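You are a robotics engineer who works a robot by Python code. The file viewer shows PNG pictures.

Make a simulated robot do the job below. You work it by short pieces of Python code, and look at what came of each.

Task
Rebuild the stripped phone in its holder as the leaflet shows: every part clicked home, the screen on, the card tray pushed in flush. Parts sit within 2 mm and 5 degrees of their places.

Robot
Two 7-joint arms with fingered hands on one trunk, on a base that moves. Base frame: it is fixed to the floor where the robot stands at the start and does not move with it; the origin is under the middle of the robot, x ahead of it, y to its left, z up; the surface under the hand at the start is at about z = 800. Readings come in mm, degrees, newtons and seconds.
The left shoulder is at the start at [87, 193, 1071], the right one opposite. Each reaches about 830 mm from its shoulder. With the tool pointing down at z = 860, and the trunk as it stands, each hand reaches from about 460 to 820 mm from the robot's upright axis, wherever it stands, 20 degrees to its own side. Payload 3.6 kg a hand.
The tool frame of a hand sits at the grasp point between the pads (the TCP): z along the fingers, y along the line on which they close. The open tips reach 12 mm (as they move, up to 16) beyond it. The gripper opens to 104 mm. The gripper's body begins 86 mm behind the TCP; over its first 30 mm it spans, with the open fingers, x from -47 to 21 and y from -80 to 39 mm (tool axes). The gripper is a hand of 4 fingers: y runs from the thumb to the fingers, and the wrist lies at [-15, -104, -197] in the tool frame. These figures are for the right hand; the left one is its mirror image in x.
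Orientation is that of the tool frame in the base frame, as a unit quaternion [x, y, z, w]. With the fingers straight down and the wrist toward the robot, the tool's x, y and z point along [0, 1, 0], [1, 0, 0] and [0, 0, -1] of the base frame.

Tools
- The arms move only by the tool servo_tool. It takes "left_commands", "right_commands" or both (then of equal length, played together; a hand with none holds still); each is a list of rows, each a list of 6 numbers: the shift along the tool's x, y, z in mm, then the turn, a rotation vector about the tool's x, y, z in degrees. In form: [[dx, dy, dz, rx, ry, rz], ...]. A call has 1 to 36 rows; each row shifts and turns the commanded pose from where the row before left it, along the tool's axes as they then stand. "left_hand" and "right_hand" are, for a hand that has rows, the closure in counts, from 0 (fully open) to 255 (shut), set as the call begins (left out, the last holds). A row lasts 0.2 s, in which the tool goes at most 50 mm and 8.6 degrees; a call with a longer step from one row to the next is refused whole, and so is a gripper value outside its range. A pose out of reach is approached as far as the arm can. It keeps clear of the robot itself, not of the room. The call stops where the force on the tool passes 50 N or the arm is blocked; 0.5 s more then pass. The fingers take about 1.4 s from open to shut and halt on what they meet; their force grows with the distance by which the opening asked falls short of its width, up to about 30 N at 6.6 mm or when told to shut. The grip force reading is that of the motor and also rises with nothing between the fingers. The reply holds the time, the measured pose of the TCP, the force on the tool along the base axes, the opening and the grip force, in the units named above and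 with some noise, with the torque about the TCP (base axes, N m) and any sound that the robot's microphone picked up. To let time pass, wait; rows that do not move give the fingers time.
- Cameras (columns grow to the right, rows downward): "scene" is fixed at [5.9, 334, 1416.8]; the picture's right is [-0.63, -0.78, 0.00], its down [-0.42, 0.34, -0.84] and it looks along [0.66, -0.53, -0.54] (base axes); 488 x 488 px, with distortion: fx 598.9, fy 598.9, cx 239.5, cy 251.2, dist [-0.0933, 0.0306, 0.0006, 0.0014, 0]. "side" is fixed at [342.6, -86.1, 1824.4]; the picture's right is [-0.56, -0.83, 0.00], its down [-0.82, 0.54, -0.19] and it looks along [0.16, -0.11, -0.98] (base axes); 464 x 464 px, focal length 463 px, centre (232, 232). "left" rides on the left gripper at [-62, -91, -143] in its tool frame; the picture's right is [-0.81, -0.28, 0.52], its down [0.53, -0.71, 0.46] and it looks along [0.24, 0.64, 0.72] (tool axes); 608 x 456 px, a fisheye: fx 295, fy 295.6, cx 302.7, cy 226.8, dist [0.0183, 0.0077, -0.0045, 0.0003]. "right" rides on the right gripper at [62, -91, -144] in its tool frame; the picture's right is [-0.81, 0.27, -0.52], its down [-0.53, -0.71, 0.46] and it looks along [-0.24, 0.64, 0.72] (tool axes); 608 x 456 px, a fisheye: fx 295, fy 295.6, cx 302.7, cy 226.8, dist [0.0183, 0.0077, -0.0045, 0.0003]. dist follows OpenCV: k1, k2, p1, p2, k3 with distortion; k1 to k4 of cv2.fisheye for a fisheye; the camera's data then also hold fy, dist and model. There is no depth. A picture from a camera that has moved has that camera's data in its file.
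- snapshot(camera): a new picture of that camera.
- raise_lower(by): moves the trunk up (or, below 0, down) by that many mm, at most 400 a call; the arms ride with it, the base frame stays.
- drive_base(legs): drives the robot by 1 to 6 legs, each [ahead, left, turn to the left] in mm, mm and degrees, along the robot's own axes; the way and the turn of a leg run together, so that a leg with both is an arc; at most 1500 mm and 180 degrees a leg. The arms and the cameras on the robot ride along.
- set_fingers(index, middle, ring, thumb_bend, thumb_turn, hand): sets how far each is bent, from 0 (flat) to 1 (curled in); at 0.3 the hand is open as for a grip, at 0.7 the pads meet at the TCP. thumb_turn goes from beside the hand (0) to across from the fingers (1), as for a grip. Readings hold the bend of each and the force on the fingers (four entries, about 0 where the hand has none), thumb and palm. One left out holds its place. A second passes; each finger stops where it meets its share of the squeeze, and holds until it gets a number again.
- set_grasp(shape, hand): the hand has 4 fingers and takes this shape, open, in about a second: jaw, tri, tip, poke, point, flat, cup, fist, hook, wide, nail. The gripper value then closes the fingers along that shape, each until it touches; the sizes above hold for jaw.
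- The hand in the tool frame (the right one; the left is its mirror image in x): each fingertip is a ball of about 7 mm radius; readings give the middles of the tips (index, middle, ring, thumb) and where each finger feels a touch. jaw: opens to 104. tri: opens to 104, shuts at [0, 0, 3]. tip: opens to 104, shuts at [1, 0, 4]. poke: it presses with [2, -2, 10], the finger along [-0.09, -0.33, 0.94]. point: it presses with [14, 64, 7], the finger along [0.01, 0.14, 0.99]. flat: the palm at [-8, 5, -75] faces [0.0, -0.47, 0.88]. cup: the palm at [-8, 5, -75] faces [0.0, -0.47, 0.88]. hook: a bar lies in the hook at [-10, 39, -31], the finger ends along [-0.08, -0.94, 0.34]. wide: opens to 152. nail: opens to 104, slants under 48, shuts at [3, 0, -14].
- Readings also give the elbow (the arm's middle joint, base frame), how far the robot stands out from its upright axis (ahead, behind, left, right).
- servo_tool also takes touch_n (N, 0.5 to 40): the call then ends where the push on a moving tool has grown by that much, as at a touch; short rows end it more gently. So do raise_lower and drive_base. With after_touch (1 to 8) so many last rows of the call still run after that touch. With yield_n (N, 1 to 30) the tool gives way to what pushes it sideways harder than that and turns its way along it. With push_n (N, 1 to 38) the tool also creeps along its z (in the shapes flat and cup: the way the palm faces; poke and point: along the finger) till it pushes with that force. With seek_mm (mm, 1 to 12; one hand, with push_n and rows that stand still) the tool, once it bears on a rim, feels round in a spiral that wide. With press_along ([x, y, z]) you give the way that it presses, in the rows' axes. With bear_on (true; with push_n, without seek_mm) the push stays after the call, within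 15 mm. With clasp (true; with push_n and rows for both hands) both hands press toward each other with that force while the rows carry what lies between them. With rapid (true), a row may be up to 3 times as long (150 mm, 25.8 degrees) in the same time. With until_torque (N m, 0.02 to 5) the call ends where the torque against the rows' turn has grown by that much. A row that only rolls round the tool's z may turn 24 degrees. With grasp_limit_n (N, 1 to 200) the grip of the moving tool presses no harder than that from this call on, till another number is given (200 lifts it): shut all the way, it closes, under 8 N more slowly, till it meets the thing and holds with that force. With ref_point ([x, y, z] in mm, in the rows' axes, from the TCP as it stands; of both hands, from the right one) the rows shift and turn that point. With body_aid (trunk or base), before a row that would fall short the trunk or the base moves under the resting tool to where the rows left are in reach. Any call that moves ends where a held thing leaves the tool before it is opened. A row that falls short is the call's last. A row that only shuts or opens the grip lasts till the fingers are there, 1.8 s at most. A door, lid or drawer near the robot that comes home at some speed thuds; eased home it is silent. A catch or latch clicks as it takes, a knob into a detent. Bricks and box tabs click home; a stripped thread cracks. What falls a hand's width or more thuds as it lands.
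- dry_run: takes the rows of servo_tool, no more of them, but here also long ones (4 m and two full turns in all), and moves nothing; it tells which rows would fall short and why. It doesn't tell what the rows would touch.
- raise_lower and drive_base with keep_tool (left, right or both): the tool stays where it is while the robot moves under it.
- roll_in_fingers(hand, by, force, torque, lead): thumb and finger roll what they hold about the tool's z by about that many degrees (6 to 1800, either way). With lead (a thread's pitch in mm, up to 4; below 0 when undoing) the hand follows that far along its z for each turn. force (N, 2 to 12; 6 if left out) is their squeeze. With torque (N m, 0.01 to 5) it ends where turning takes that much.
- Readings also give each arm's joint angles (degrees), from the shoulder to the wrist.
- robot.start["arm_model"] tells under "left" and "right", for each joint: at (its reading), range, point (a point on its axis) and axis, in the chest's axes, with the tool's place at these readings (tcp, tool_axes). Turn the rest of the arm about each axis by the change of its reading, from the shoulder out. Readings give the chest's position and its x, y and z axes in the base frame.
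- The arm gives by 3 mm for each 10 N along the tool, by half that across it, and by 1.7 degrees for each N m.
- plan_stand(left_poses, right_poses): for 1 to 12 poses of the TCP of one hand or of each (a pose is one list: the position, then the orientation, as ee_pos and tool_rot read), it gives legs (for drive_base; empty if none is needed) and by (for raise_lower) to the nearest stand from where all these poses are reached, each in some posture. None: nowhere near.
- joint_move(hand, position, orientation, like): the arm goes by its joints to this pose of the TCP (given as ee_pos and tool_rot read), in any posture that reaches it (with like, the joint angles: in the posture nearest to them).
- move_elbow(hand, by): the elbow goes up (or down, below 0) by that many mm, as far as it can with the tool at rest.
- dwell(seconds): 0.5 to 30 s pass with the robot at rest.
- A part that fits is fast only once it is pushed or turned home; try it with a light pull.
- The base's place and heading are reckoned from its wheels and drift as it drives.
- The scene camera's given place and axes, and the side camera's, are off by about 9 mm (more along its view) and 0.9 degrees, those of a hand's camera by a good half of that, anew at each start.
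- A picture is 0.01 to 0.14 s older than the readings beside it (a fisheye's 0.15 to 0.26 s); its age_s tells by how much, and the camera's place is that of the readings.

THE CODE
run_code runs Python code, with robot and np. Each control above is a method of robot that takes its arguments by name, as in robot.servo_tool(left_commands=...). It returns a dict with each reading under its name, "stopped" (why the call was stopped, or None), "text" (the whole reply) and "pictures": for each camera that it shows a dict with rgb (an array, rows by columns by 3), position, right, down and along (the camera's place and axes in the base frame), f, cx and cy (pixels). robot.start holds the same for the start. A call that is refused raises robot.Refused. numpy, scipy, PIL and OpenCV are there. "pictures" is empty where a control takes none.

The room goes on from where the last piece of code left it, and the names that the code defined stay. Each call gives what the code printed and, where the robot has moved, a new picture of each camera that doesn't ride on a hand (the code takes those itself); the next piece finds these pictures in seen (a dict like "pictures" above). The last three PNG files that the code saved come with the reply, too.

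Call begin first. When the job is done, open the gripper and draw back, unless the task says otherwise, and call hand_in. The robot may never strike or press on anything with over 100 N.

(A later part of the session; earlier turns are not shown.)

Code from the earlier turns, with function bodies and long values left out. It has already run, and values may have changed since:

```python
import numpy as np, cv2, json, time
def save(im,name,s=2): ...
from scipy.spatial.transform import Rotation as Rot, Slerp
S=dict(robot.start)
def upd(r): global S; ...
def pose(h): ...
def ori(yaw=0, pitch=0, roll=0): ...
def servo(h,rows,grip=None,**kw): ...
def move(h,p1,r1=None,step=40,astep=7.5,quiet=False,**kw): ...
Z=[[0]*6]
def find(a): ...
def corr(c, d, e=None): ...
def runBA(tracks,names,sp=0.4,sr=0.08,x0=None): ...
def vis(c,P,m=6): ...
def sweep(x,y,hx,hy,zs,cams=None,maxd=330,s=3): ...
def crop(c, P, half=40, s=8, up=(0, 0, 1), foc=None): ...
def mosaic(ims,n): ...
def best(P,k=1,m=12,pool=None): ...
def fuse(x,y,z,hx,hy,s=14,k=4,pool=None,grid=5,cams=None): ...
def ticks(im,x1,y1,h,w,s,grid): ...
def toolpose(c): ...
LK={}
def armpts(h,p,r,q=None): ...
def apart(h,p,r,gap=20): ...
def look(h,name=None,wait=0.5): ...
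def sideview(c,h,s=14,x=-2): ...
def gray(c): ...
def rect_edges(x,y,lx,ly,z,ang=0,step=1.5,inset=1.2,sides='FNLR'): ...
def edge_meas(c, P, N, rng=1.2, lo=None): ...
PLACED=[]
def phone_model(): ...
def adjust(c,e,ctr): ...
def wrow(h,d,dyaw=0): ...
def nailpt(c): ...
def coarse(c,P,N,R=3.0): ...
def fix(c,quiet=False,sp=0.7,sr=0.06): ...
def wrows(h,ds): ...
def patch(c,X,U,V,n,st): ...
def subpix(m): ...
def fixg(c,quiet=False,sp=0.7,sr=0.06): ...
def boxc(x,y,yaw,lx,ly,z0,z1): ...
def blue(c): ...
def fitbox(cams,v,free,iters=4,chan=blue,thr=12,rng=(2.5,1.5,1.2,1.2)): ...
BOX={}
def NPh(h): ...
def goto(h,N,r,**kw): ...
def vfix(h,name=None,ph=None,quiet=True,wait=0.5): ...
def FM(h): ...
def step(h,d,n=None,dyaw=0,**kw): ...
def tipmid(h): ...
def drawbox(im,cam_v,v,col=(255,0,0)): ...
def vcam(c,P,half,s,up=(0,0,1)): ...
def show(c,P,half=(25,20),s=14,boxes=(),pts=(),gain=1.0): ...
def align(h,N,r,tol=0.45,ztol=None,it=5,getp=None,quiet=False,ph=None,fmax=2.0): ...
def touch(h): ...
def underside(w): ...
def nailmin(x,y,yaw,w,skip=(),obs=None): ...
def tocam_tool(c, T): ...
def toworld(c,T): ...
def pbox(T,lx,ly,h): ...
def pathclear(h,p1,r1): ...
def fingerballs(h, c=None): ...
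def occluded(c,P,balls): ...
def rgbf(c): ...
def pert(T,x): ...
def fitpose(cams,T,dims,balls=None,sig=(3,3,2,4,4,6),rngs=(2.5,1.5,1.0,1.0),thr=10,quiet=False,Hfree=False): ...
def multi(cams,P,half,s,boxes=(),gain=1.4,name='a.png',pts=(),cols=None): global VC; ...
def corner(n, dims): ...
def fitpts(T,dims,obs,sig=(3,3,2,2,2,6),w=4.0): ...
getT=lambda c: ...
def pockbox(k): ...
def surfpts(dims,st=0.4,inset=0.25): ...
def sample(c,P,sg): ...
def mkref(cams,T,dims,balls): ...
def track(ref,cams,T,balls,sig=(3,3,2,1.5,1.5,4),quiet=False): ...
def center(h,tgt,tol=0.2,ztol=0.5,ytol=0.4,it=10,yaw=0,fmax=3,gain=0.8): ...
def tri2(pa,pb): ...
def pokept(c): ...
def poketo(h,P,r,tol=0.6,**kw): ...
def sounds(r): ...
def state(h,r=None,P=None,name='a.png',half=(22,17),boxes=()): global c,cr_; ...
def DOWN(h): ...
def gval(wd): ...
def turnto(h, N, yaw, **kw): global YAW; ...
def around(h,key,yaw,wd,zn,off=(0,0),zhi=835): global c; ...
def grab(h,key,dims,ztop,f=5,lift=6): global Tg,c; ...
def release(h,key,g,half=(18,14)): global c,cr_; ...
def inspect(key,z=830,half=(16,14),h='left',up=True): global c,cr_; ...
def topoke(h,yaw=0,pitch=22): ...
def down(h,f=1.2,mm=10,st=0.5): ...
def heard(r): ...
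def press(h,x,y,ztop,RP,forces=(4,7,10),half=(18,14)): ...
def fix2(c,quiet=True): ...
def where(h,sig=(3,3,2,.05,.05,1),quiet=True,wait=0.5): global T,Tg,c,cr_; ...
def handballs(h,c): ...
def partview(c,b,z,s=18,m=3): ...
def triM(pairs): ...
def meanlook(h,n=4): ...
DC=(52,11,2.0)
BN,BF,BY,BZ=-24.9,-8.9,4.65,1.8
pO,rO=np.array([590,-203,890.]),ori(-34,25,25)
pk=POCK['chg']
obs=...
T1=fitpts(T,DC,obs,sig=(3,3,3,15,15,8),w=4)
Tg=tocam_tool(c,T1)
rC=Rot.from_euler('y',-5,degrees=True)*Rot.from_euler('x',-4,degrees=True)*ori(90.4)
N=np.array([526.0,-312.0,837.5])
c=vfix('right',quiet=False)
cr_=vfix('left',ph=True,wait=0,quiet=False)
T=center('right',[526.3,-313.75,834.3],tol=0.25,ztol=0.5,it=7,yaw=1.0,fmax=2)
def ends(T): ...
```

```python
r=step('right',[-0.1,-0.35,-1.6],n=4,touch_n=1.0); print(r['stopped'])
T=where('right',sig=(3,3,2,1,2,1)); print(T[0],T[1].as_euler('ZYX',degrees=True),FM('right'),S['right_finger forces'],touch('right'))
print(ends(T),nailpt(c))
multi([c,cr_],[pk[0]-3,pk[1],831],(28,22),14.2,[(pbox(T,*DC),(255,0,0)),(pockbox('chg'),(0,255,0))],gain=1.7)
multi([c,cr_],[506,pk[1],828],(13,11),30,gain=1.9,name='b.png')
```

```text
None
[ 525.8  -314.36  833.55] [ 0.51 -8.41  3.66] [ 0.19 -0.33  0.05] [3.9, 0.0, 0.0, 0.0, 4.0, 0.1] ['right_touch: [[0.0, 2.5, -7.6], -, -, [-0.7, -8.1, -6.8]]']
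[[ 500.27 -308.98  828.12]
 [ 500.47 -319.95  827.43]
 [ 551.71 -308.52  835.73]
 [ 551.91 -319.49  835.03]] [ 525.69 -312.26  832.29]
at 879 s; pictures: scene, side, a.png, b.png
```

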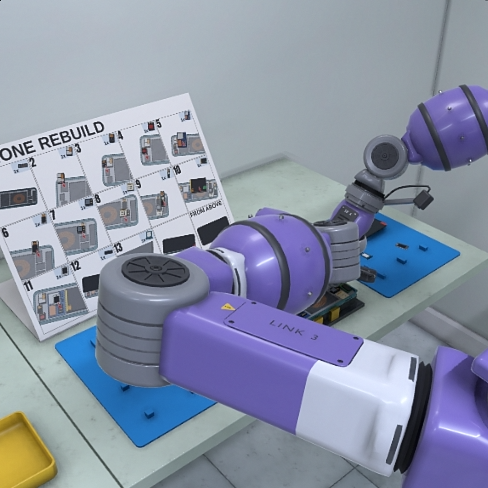

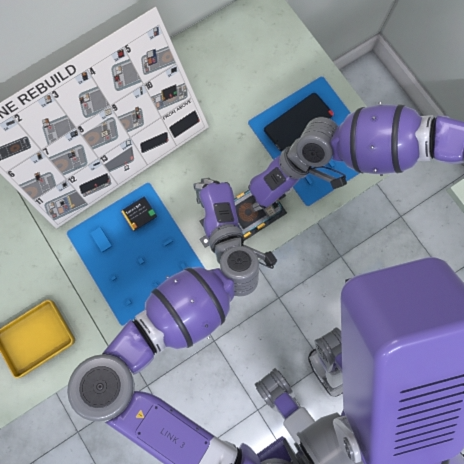

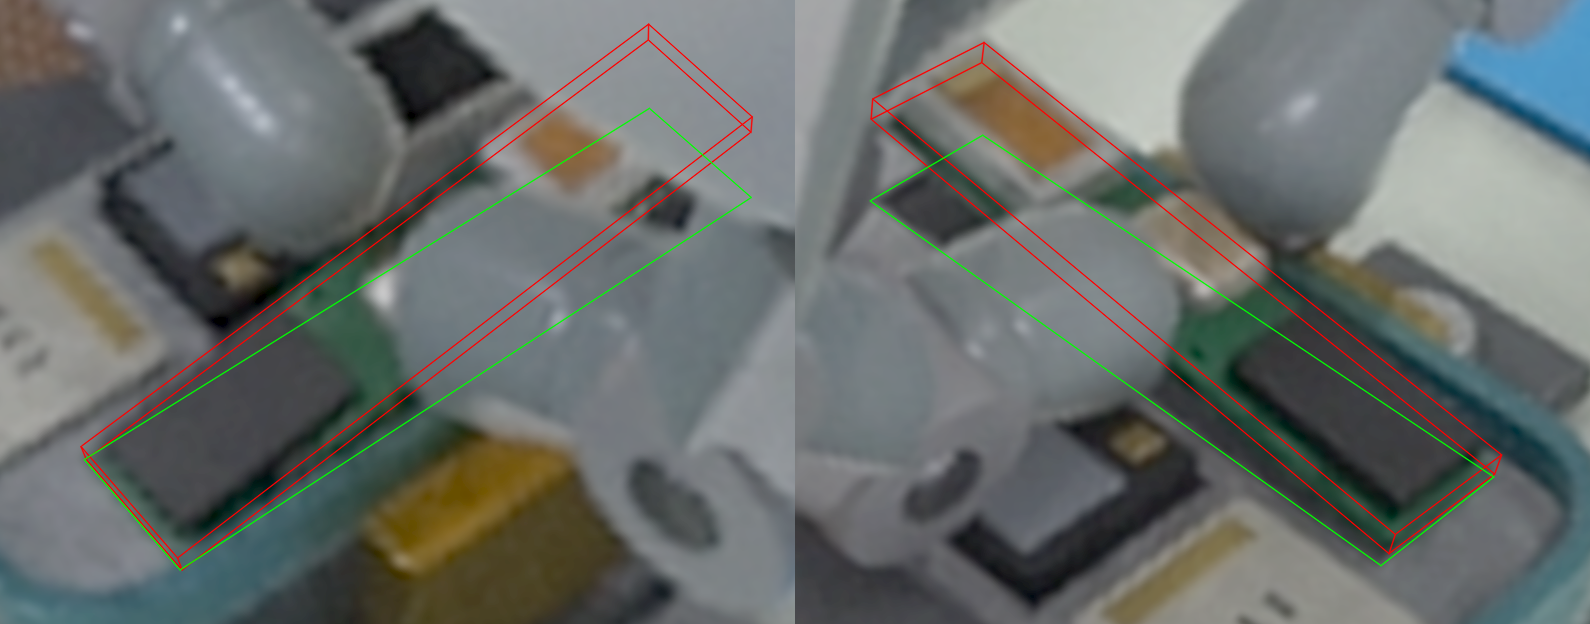

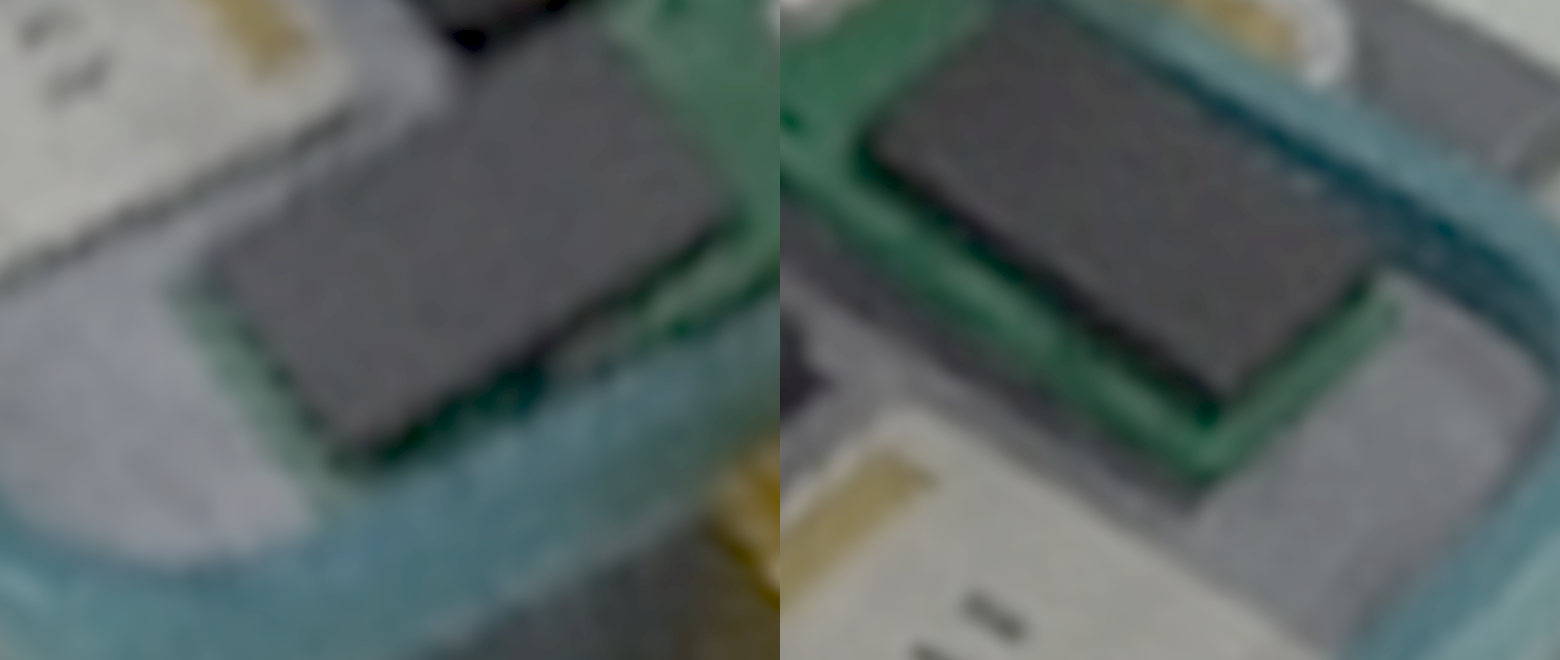

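```python
Tg=tocam_tool(c,T); REF=mkref([c,cr_],T,DC,fingerballs('right',c))
def centerE(h,fn,tgt,yaw,tol,ztol,it=8,gain=0.7,fmax=2,sig=(3,3,2,1,2,1),ytol=0.5):
    global Tg
    for i in range(it+1):
        T=where(h,sig=sig); e=np.array(tgt)-fn(T); a=T[1].as_euler('ZYX',degrees=True); dy=(yaw-a[0]+180)%360-180
        print(i,'err',e,'ypr',a,'nail z',nailpt(c)[2].round(1),'F',FM(h))
        if (np.abs(e[:2]).max()<tol and abs(e[2])<ztol and abs(dy)<ytol) or i==it or np.linalg.norm(FM(h))>fmax: break
        servo(h,[wrow(h,e*gain,dy*0.7 if abs(dy)>ytol*0.6 else 0)])
    return T
ne=lambda T:np.r_[ends(T)[:2,:2].mean(0),T[0][2]]
T=centerE('right',ne,[500.8,-314.05,833.7],0.8,0.2,0.5,it=8)
print(ends(T))
multi([c,cr_],[506,pk[1],828],(13,11),30,[(pbox(T,*DC),(255,0,0)),(pockbox('chg'),(0,255,0))],gain=1.9,name='b.png')
```

```text
0 err [0.36 0.38 0.17] ypr [ 0.6  -8.87  3.46] nail z 832.4 F [0.1  0.15 0.12]
1 err [-0.19 -0.37  1.21] ypr [ 0.71 -8.55  3.78] nail z 831.4 F [-0.26 -0.12 -0.13]
2 err [-0.35 -0.25 -0.29] ypr [ 0.78 -9.17  3.42] nail z 832.9 F [-0.16 -0.02 -0.03]
3 err [ 0.33  0.47 -0.29] ypr [ 0.63 -9.06  3.53] nail z 832.9 F [ 0.07 -0.24 -0.06]
4 err [-0.38 -0.29  0.83] ypr [ 0.76 -9.22  3.66] nail z 832.0 F [-0.07  0.15 -0.32]
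5 err [-0.34 -0.25 -0.24] ypr [ 0.76 -9.18  3.49] nail z 832.8 F [-0.21 -0.01 -0.08]
6 err [ 1.05  0.   -0.22] ypr [ 0.78 -8.87  3.43] nail z 832.9 F [ 0.25  0.49 -0.26]
7 err [ 0.34  0.51 -0.25] ypr [ 0.65 -9.01  3.33] nail z 832.7 F [-0.22  0.1  -0.08]
8 err [0.04 0.21 0.27] ypr [ 0.64 -9.06  3.48] nail z 832.3 F [0.02 0.13 0.22]
[[ 500.65 -308.77  827.69]
 [ 500.88 -319.75  827.03]
 [ 552.   -308.19  835.88]
 [ 552.22 -319.17  835.22]]
at 887 s; pictures: scene, side, b.png
```

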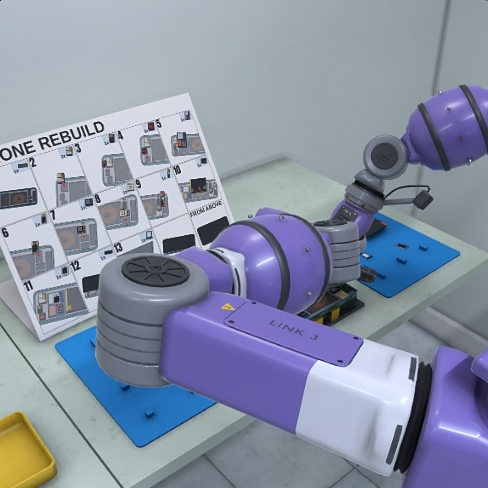

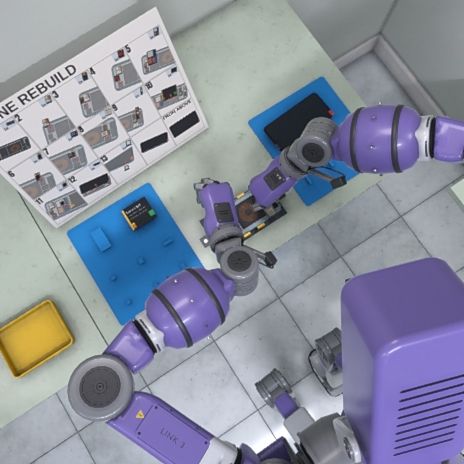

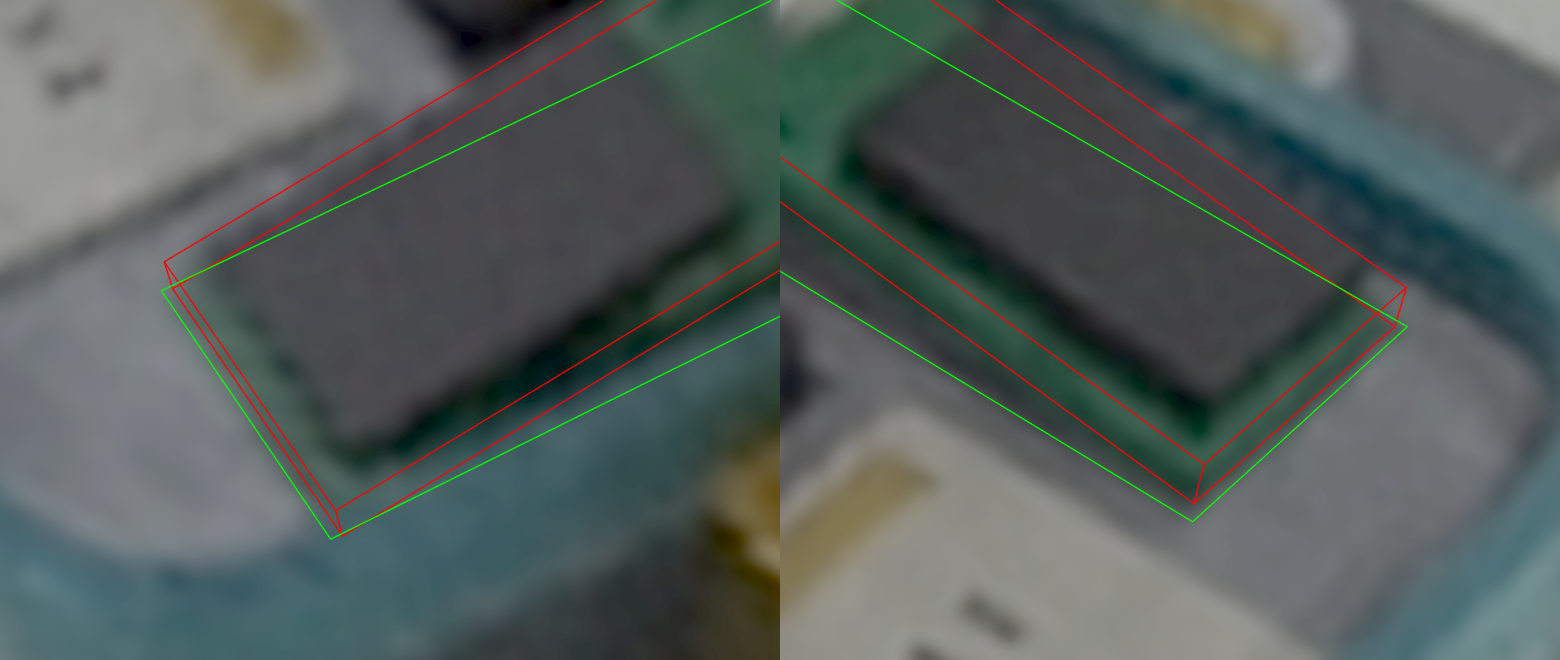

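```python
r=step('right',[0,0.1,-0.9],n=3,touch_n=1.0); print(r['stopped'])
T=where('right',sig=(3,3,2,1,2,1)); print(T[0],T[1].as_euler('ZYX',degrees=True),FM('right'),S['right_finger forces'],touch('right'))
print(ends(T),nailpt(c))
multi([c,cr_],[506,pk[1],828],(13,11),30,[(pbox(T,*DC),(255,0,0)),(pockbox('chg'),(0,255,0))],gain=1.9,name='b.png')
```

```text
stopped in row 3 (right hand): the force on the tool changed by as much as was asked; the commanded pose now lies on the row's line, as far along as the tool got
[ 526.78 -313.47  832.42] [ 0.88 -8.47  3.93] [-0.41  0.48  0.2 ] [4.5, 0.1, 0.0, 0.0, 4.4, 0.0] ['right_touch: [[0.3, 4.7, -8.0], -, -, [0.2, -8.4, -8.5]]']
[[ 501.21 -308.24  826.99]
 [ 501.49 -319.22  826.25]
 [ 552.64 -307.45  834.65]
 [ 552.92 -318.42  833.91]] [ 526.63 -311.26  831.33]
at 889 s; pictures: scene, side, b.png
```

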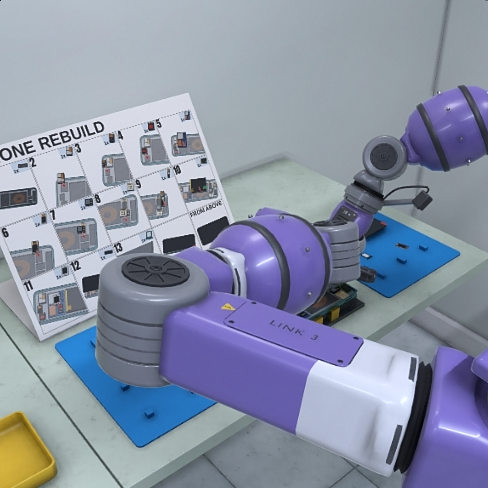

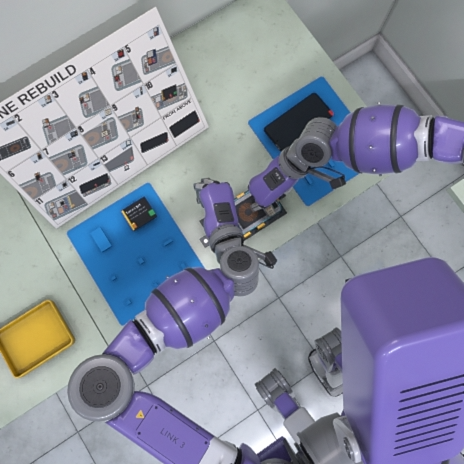

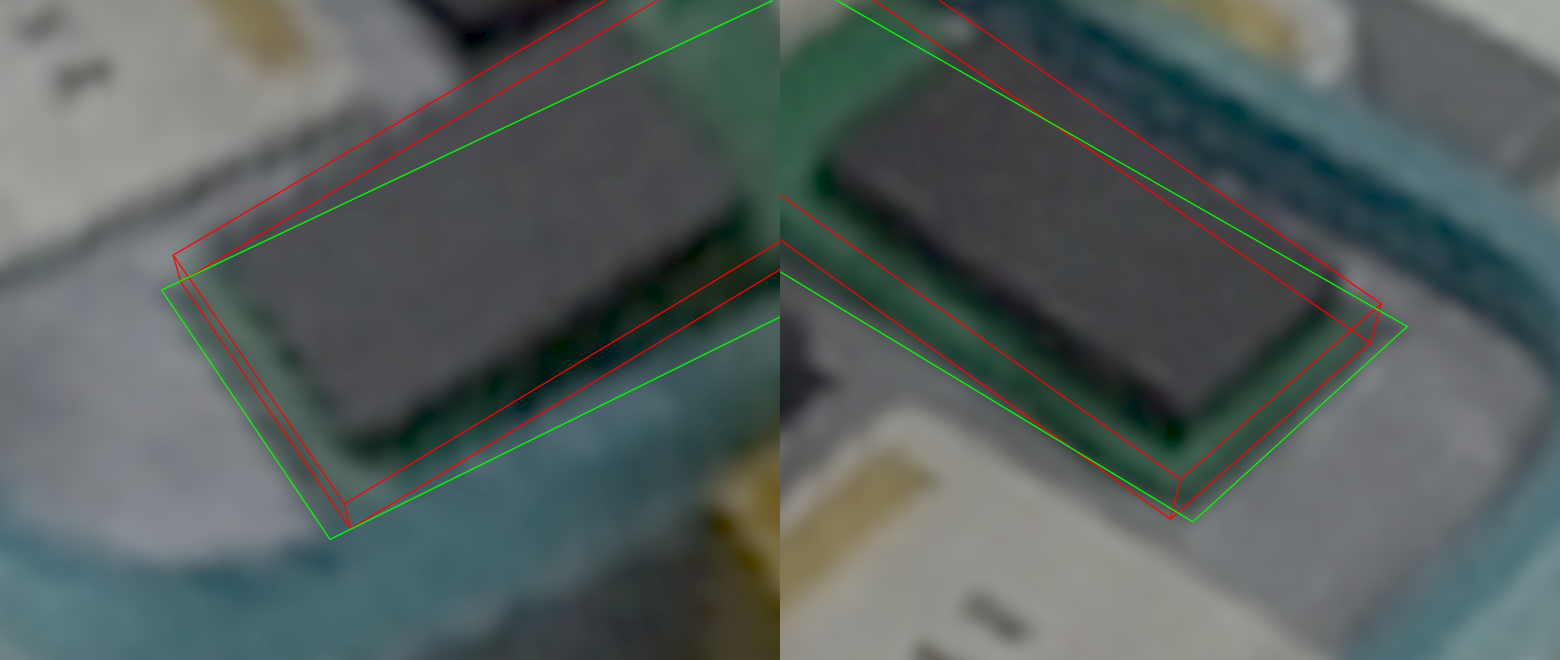

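```python
T=centerE('right',ne,[500.55,-314.0,832.6],0.8,0.22,0.5,it=8,gain=0.6,fmax=1.6)
print(ends(T),S['right_finger forces'])
multi([c,cr_],[506,pk[1],828],(13,11),30,[(pbox(T,*DC),(255,0,0)),(pockbox('chg'),(0,255,0))],gain=1.9,name='b.png')
```

```text
0 err [-0.79 -0.25  0.14] ypr [ 0.9  -8.43  3.94] nail z 831.4 F [ 0.26 -0.12  0.21]
1 err [-0.54  0.24 -0.12] ypr [ 0.55 -8.73  3.66] nail z 831.7 F [ 0.1  -0.13 -0.57]
2 err [-0.48  0.15 -0.01] ypr [ 0.55 -8.43  3.61] nail z 831.4 F [-0.01 -0.09  0.26]
3 err [-0.47  0.14 -0.02] ypr [ 0.51 -8.54  3.6 ] nail z 831.5 F [-0.06 -0.1  -0.02]
4 err [ 0.17 -0.17 -0.94] ypr [ 0.87 -9.07  3.74] nail z 832.3 F [ 0.12 -0.36 -0.16]
5 err [-0.43  0.11  0.03] ypr [ 0.58 -8.48  3.75] nail z 831.4 F [ 0.33 -0.06  0.25]
6 err [ 0.25  0.42 -0.46] ypr [ 0.83 -7.81  3.53] nail z 832.0 F [1.96 0.23 0.71]
[[ 500.17 -308.93  827.89]
 [ 500.42 -319.91  827.22]
 [ 551.68 -308.19  834.95]
 [ 551.93 -319.16  834.28]] [4.3, 0.0, 0.0, 0.0, 4.3, 0.1]
at 896 s; pictures: scene, side, b.png
```

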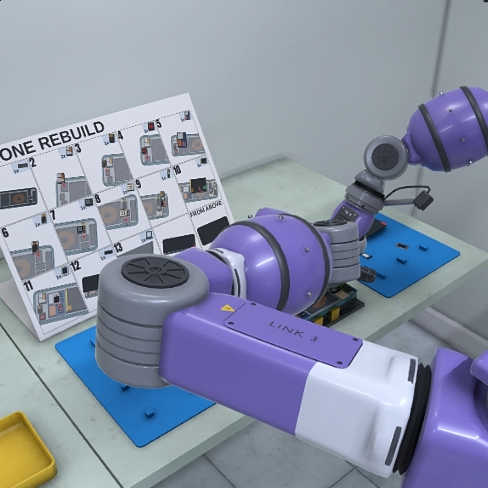

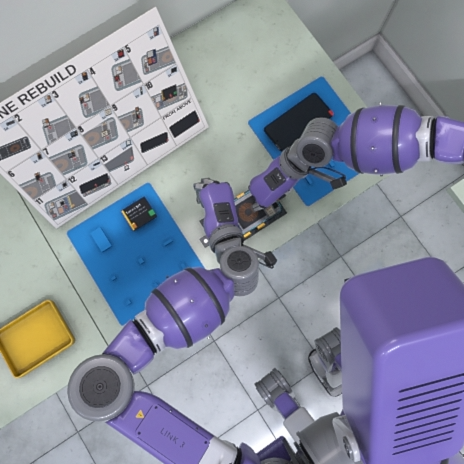

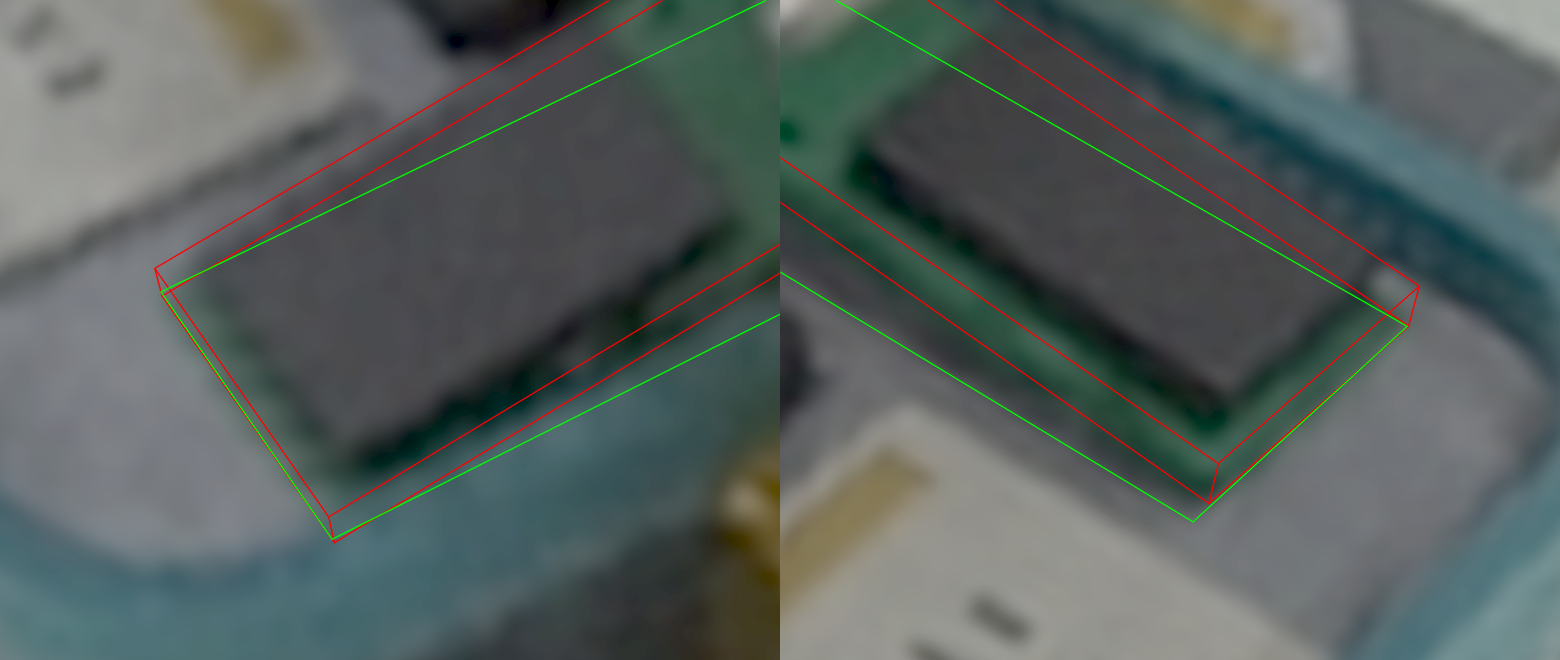

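```python
r=step('right',[0.3,0.25,-0.4],n=1)
T=centerE('right',ne,[500.7,-314.05,832.6],0.8,0.25,0.5,it=6,gain=0.5,fmax=2.5)
print(ends(T),S['right_finger forces'])
multi([c,cr_],[506,pk[1],828],(13,11),30,[(pbox(T,*DC),(255,0,0)),(pockbox('chg'),(0,255,0))],gain=1.9,name='b.png')
```

```text
0 err [ 0.38  0.32 -0.33] ypr [ 1.07 -7.51  3.52] nail z 831.7 F [0.93 0.22 0.21]
1 err [0.04 0.05 0.3 ] ypr [ 0.94 -7.47  4.42] nail z 831.2 F [-0.43 -0.49  1.08]
[[ 500.51 -308.62  827.37]
 [ 500.8  -319.59  826.53]
 [ 552.06 -307.78  834.13]
 [ 552.35 -318.74  833.29]] [5.7, 0.0, 0.0, 0.1, 4.8, 0.1]
at 897 s; pictures: scene, side, b.png
```

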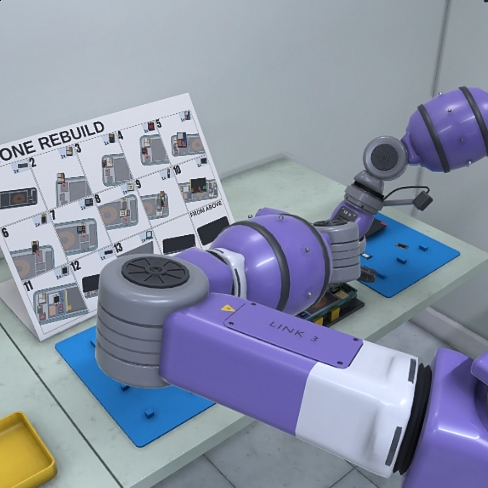

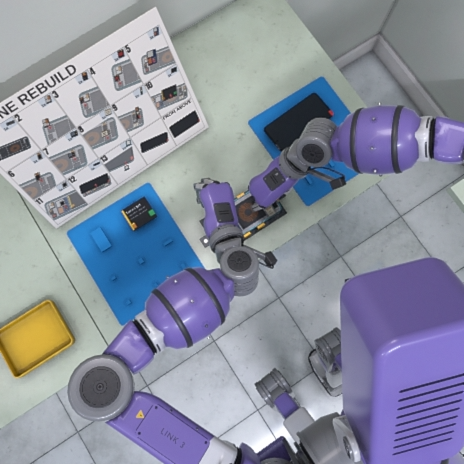

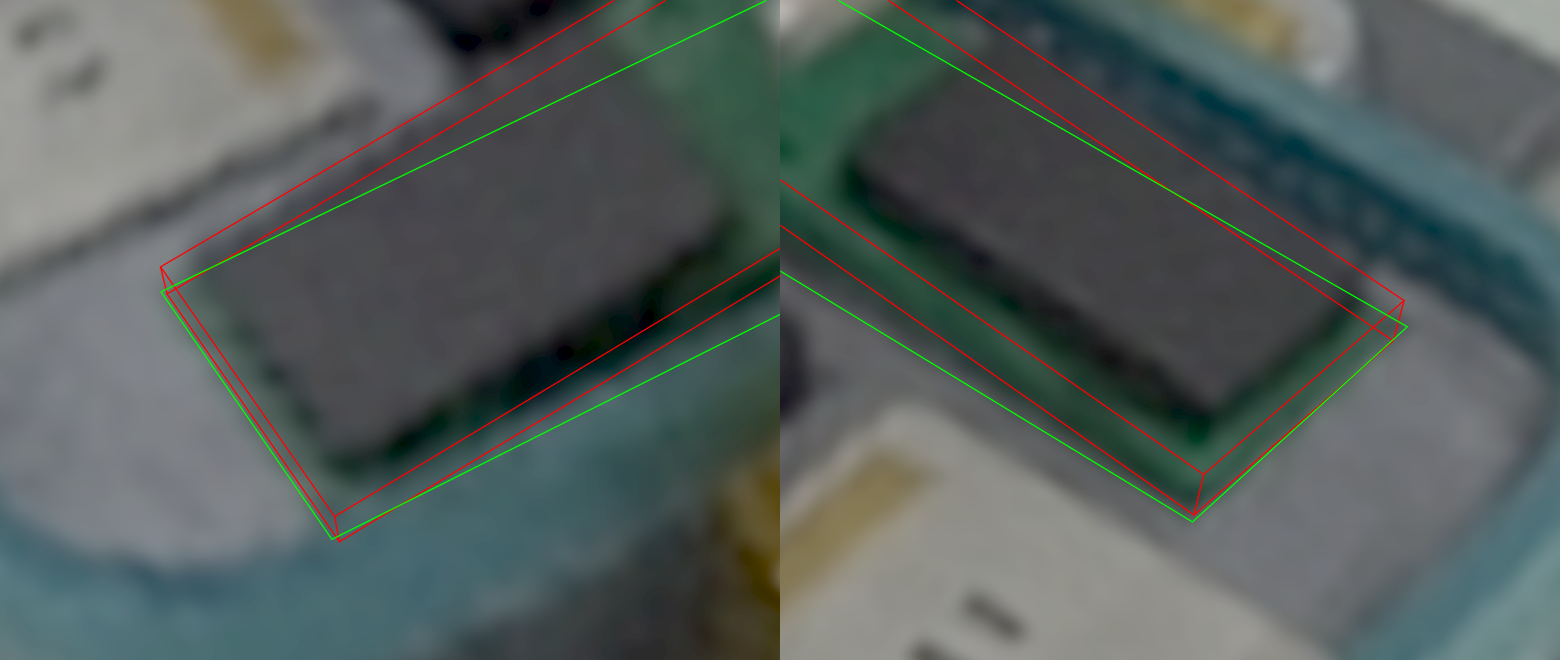

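```python
r=servo('right',Z*3,grip=gval(11.5)); print(S['right_width'],S['right_finger forces'],sounds(r))
c=vfix('right'); cr_=vfix('left',ph=True,wait=0)
multi([c,cr_],[pk[0]-3,pk[1],829],(28,22),14.2,[(pockbox('chg'),(0,255,0))],gain=1.7)
```

```text
10.6 [1.3, 0.0, 0.0, 0.0, 0.0, 0.0] []
at 899 s; pictures: scene, side, a.png
```

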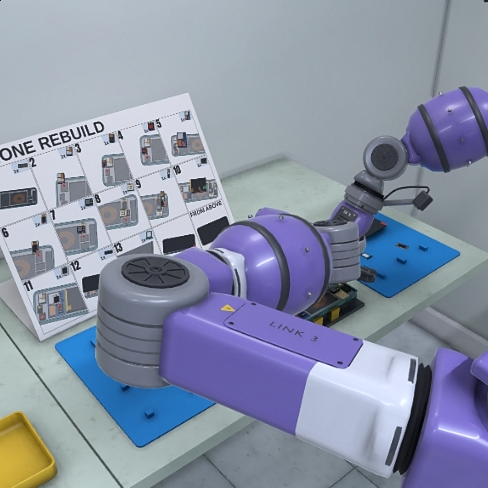

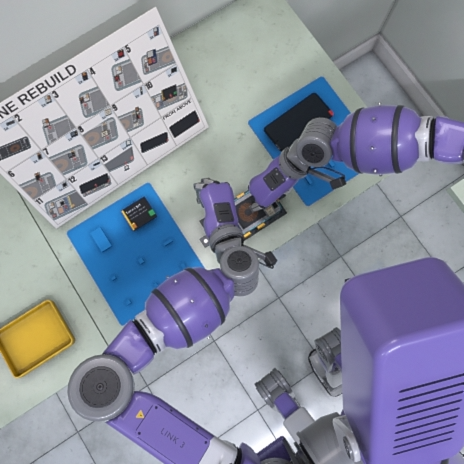

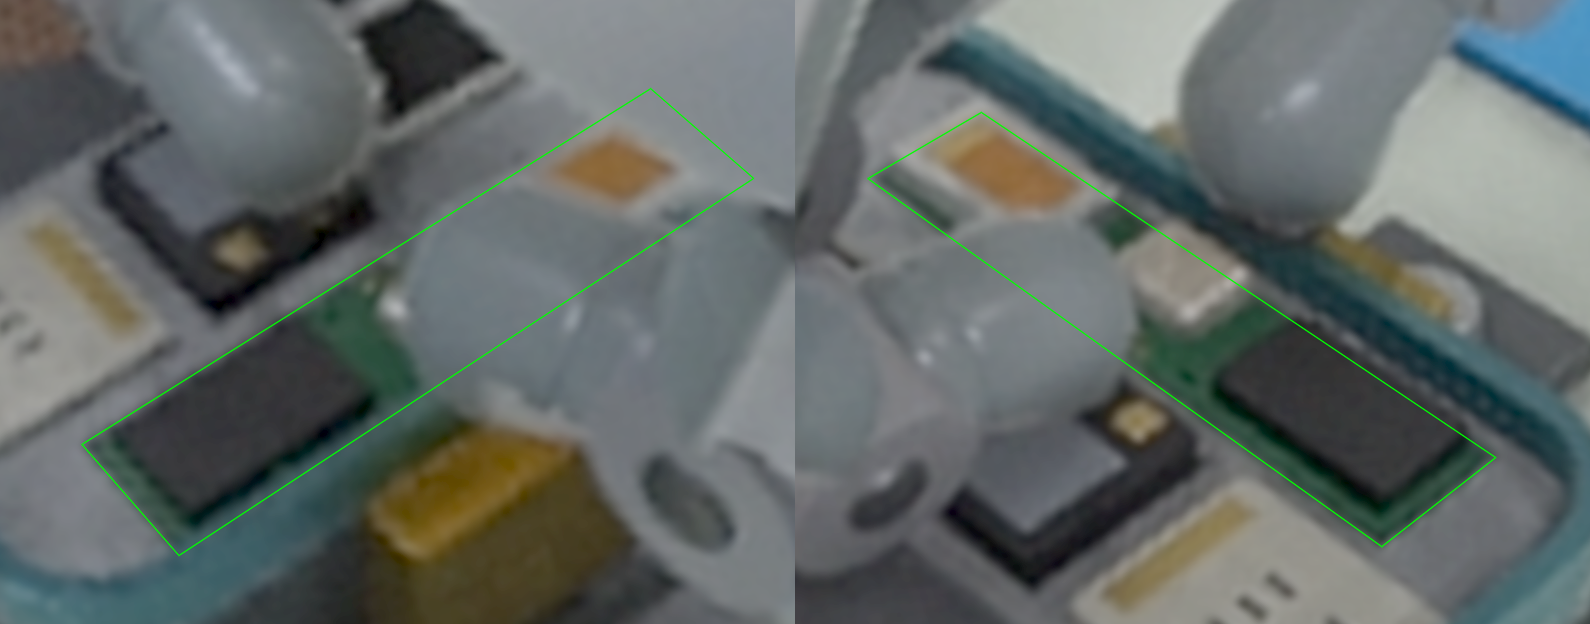

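```python
step('right',[0,0,25],n=5)
goto('right',[560,-400,880],ori(70),quiet=True)
pR,rR=np.array([660,-392,883.]),ori(54,26,-20)
print(pathclear('right',pR,rR)); move('right',pR,rR,quiet=True)
print(pathclear('left',[pk[0]+55,pk[1]+48,848],ori(0)))
inspect('chg',z=829.5,half=(11,30),up=False) if False else None
move('left',[pk[0]+55,pk[1]+48,850],ori(0),quiet=True)
c=vfix('left',ph=True); cr_=vfix('right',ph=True,wait=0)
save(np.hstack([fuse(pk[0],pk[1],z,32,11,16,cams=[x]) for z in (827.6,829.6) for x in(c,cr_)]),'b.png',1)
multi([cr_],[pk[0],pk[1],829],(34,16),20,[(pockbox('chg'),(0,255,0))],gain=1.4)
```

```text
(78, (110, 845), 'every row is in reach')
(51, (112, 834), 'every row is in reach')
at 905 s; pictures: scene, side, b.png, a.png
```

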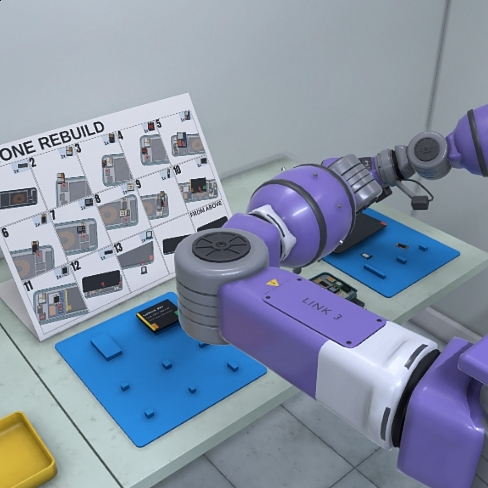

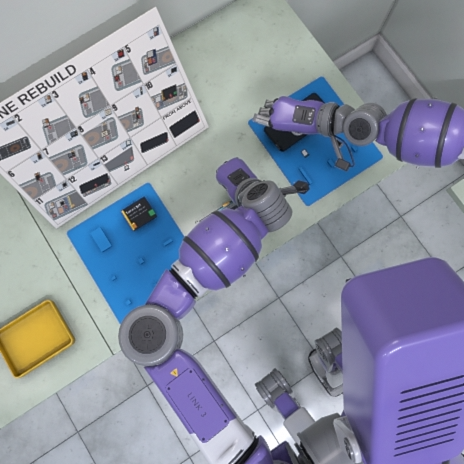

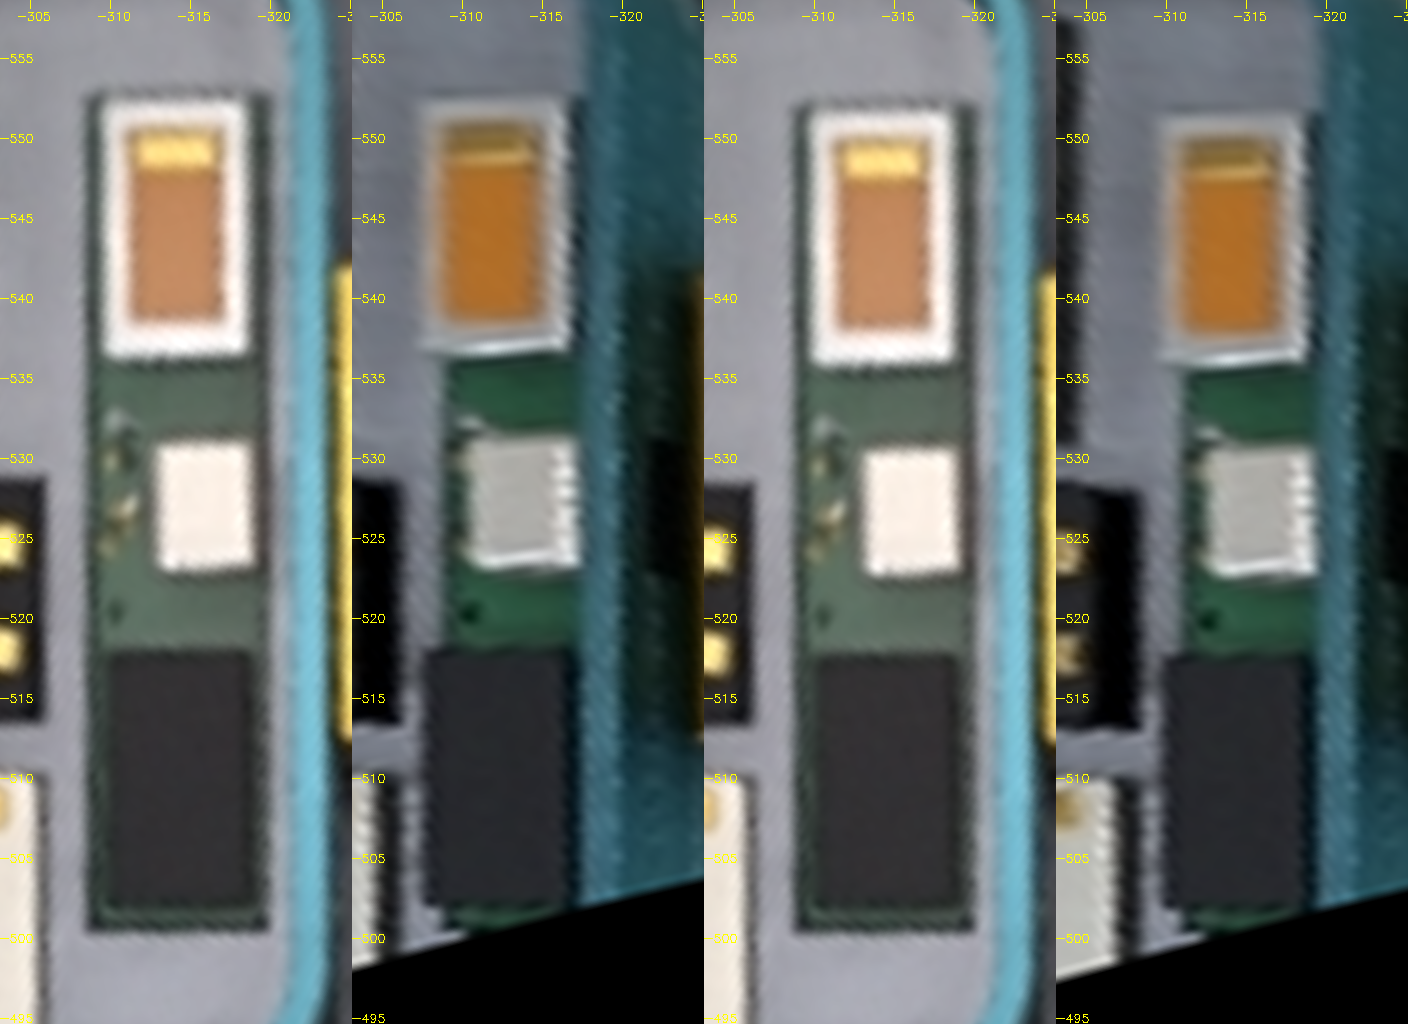

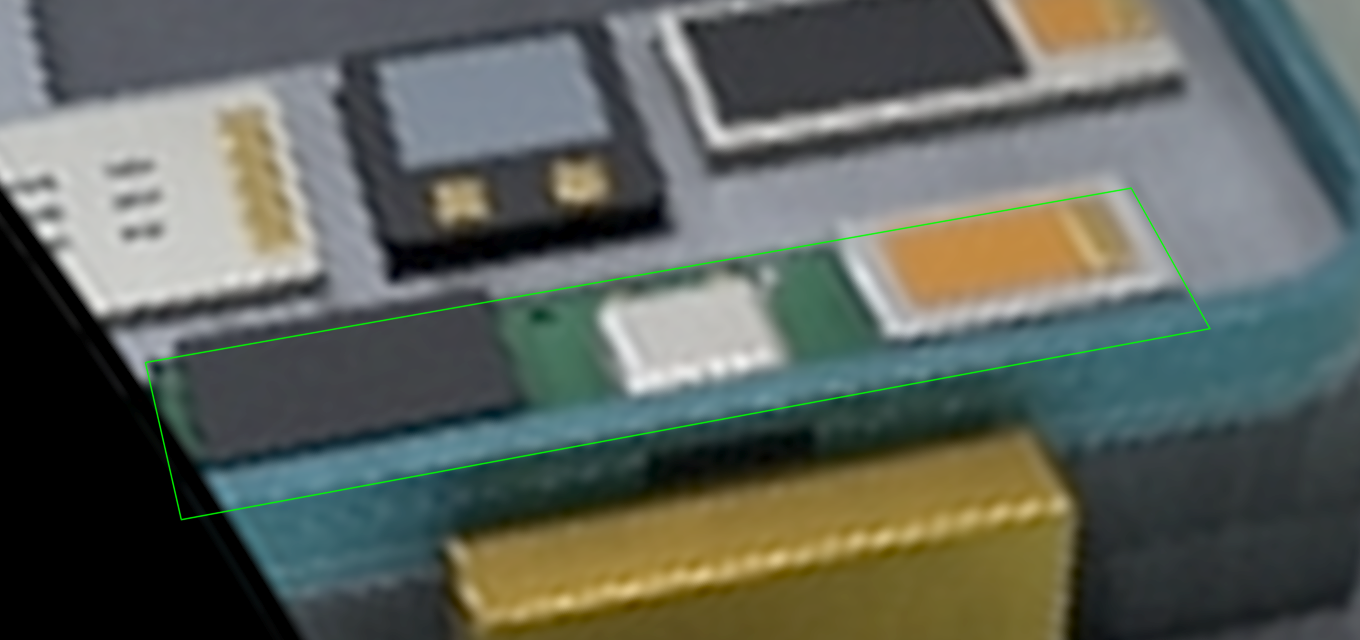

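```python
print(S['left_shape'])
RP=ori(0,22)
print(pathclear('left',[526.6,-314.5,840],RP))
ok=press('left',526.6,-314.6,829.8,RP,half=(26,17)); print(ok)
```

```text
poke
(48, (115, 806), 'every row is in reach')
align left 2 at [ 526.44 -314.41  834.94] err [ 0.16 -0.19 -0.14] ypr [ 0.15 22.23  0.1 ] F [-0.11  0.24  0.11]
tip [ 529.8  -312.38  828.67] F [-0.2   0.14  0.85] [0.7, 0.0, 0.0, 0.0, 0.0, 0.0] ['left_touch: [[-1.5, -0.2, 8.6], -, -, -]'] ['heard: snap', "stopped in row 13 (left hand): the force on the tool changed by as much as was asked; the commanded pose now lies on the row's line, as far along as the tool got"]
['heard: snap']
at 913 s; pictures: scene, side, a.png
```

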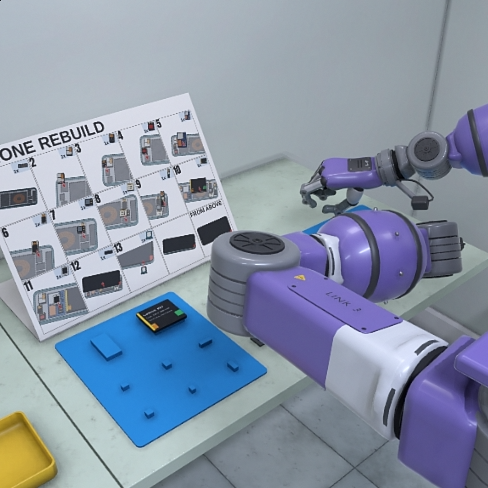

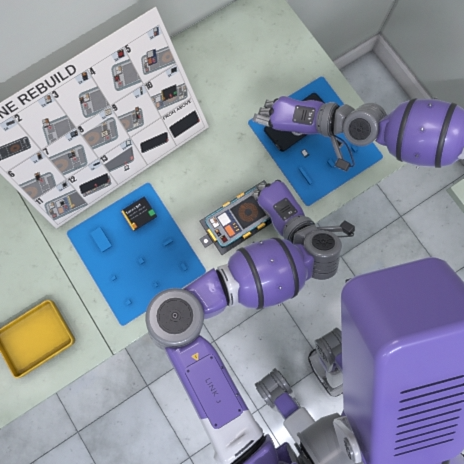

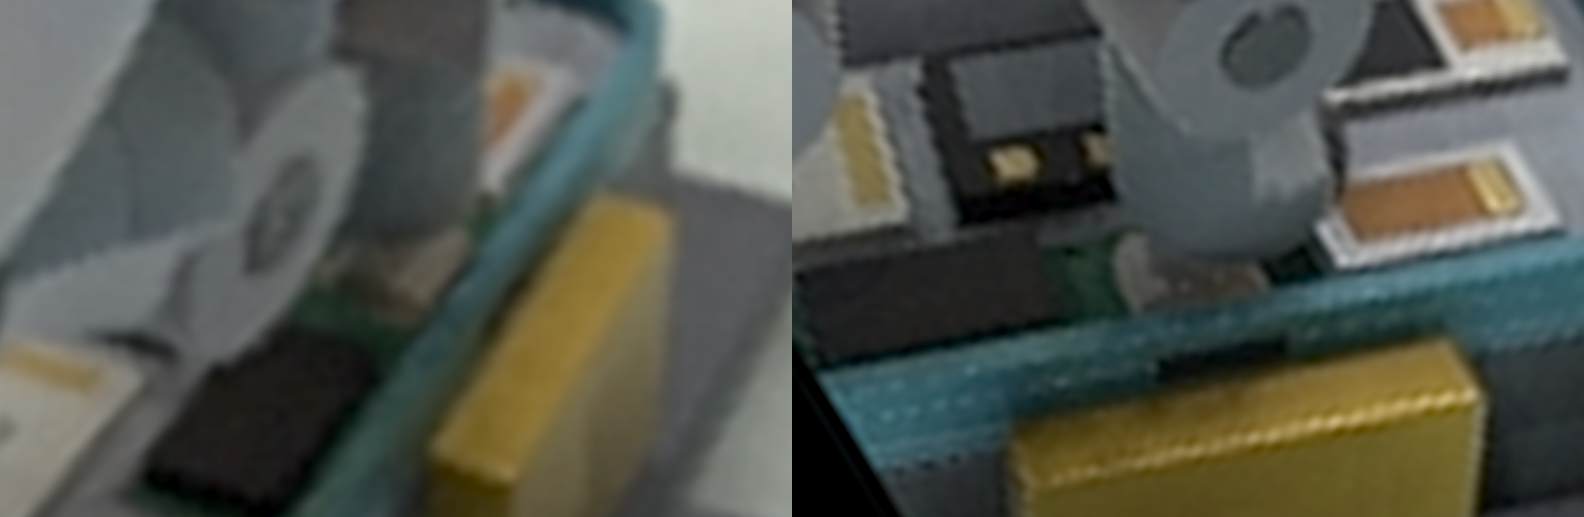

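```python
PLACED.append('chg'); BOX.pop('chg',None)
step('left',[0,0,20])
move('left',[pk[0]+30,pk[1]+55,862],ori(0),quiet=True)
c=vfix('left',ph=True); LK['after_chg']=c
upd(robot.set_grasp(shape='nail',hand='left'))
move('left',[535,-255,868],ori(0),quiet=True)
ims=[]
for g in (90,105,115,122,130,140,150):
    servo('left',Z*3,grip=g,grasp_limit_n=5)
    cr_=look('right',wait=0)
    t=np.array(S['left_fingertips']); print(g,S['left_width'],t[0],t[3],t[1])
    p,r=pose('left')
    ims.append(show(cr_,p+[0,0,8],(62,22),6,gain=1.3))
save(np.vstack([np.hstack(ims[0:2]),np.hstack(ims[2:4]),np.hstack(ims[4:6]),np.hstack([ims[6],ims[6]*0])]),'a.png',1)
```

```text
90 66.4 [-0.3 39.4  1.1] [  0.7 -41.3  -0.3] [  9.4  -3.8 -47.1]
105 62.6 [ 0.5 34.4 -3.5] [  0.8 -34.9  -4.8] [  8.7  -3.7 -49.6]
115 59.0 [ 1.  32.2 -5.3] [  0.4 -33.9  -6.7] [  9.1  -3.9 -51.1]
122 54.9 [ 0.6 33.2 -7.4] [  0.1 -32.8  -9.8] [  9.3  -4.6 -47.4]
130 51.6 [ -1.2  31.9 -10.8] [ -1.4 -31.6 -12.5] [  9.3  -4.6 -47.4]
140 45.4 [ -0.5  30.  -13. ] [ -1.3 -30.7 -14.5] [  8.9  -4.2 -47.3]
150 42.5 [ -1.   27.3 -13.4] [ -1.4 -30.3 -14.2] [  8.9  -4.2 -47.3]
at 926 s; pictures: scene, side, a.png
```

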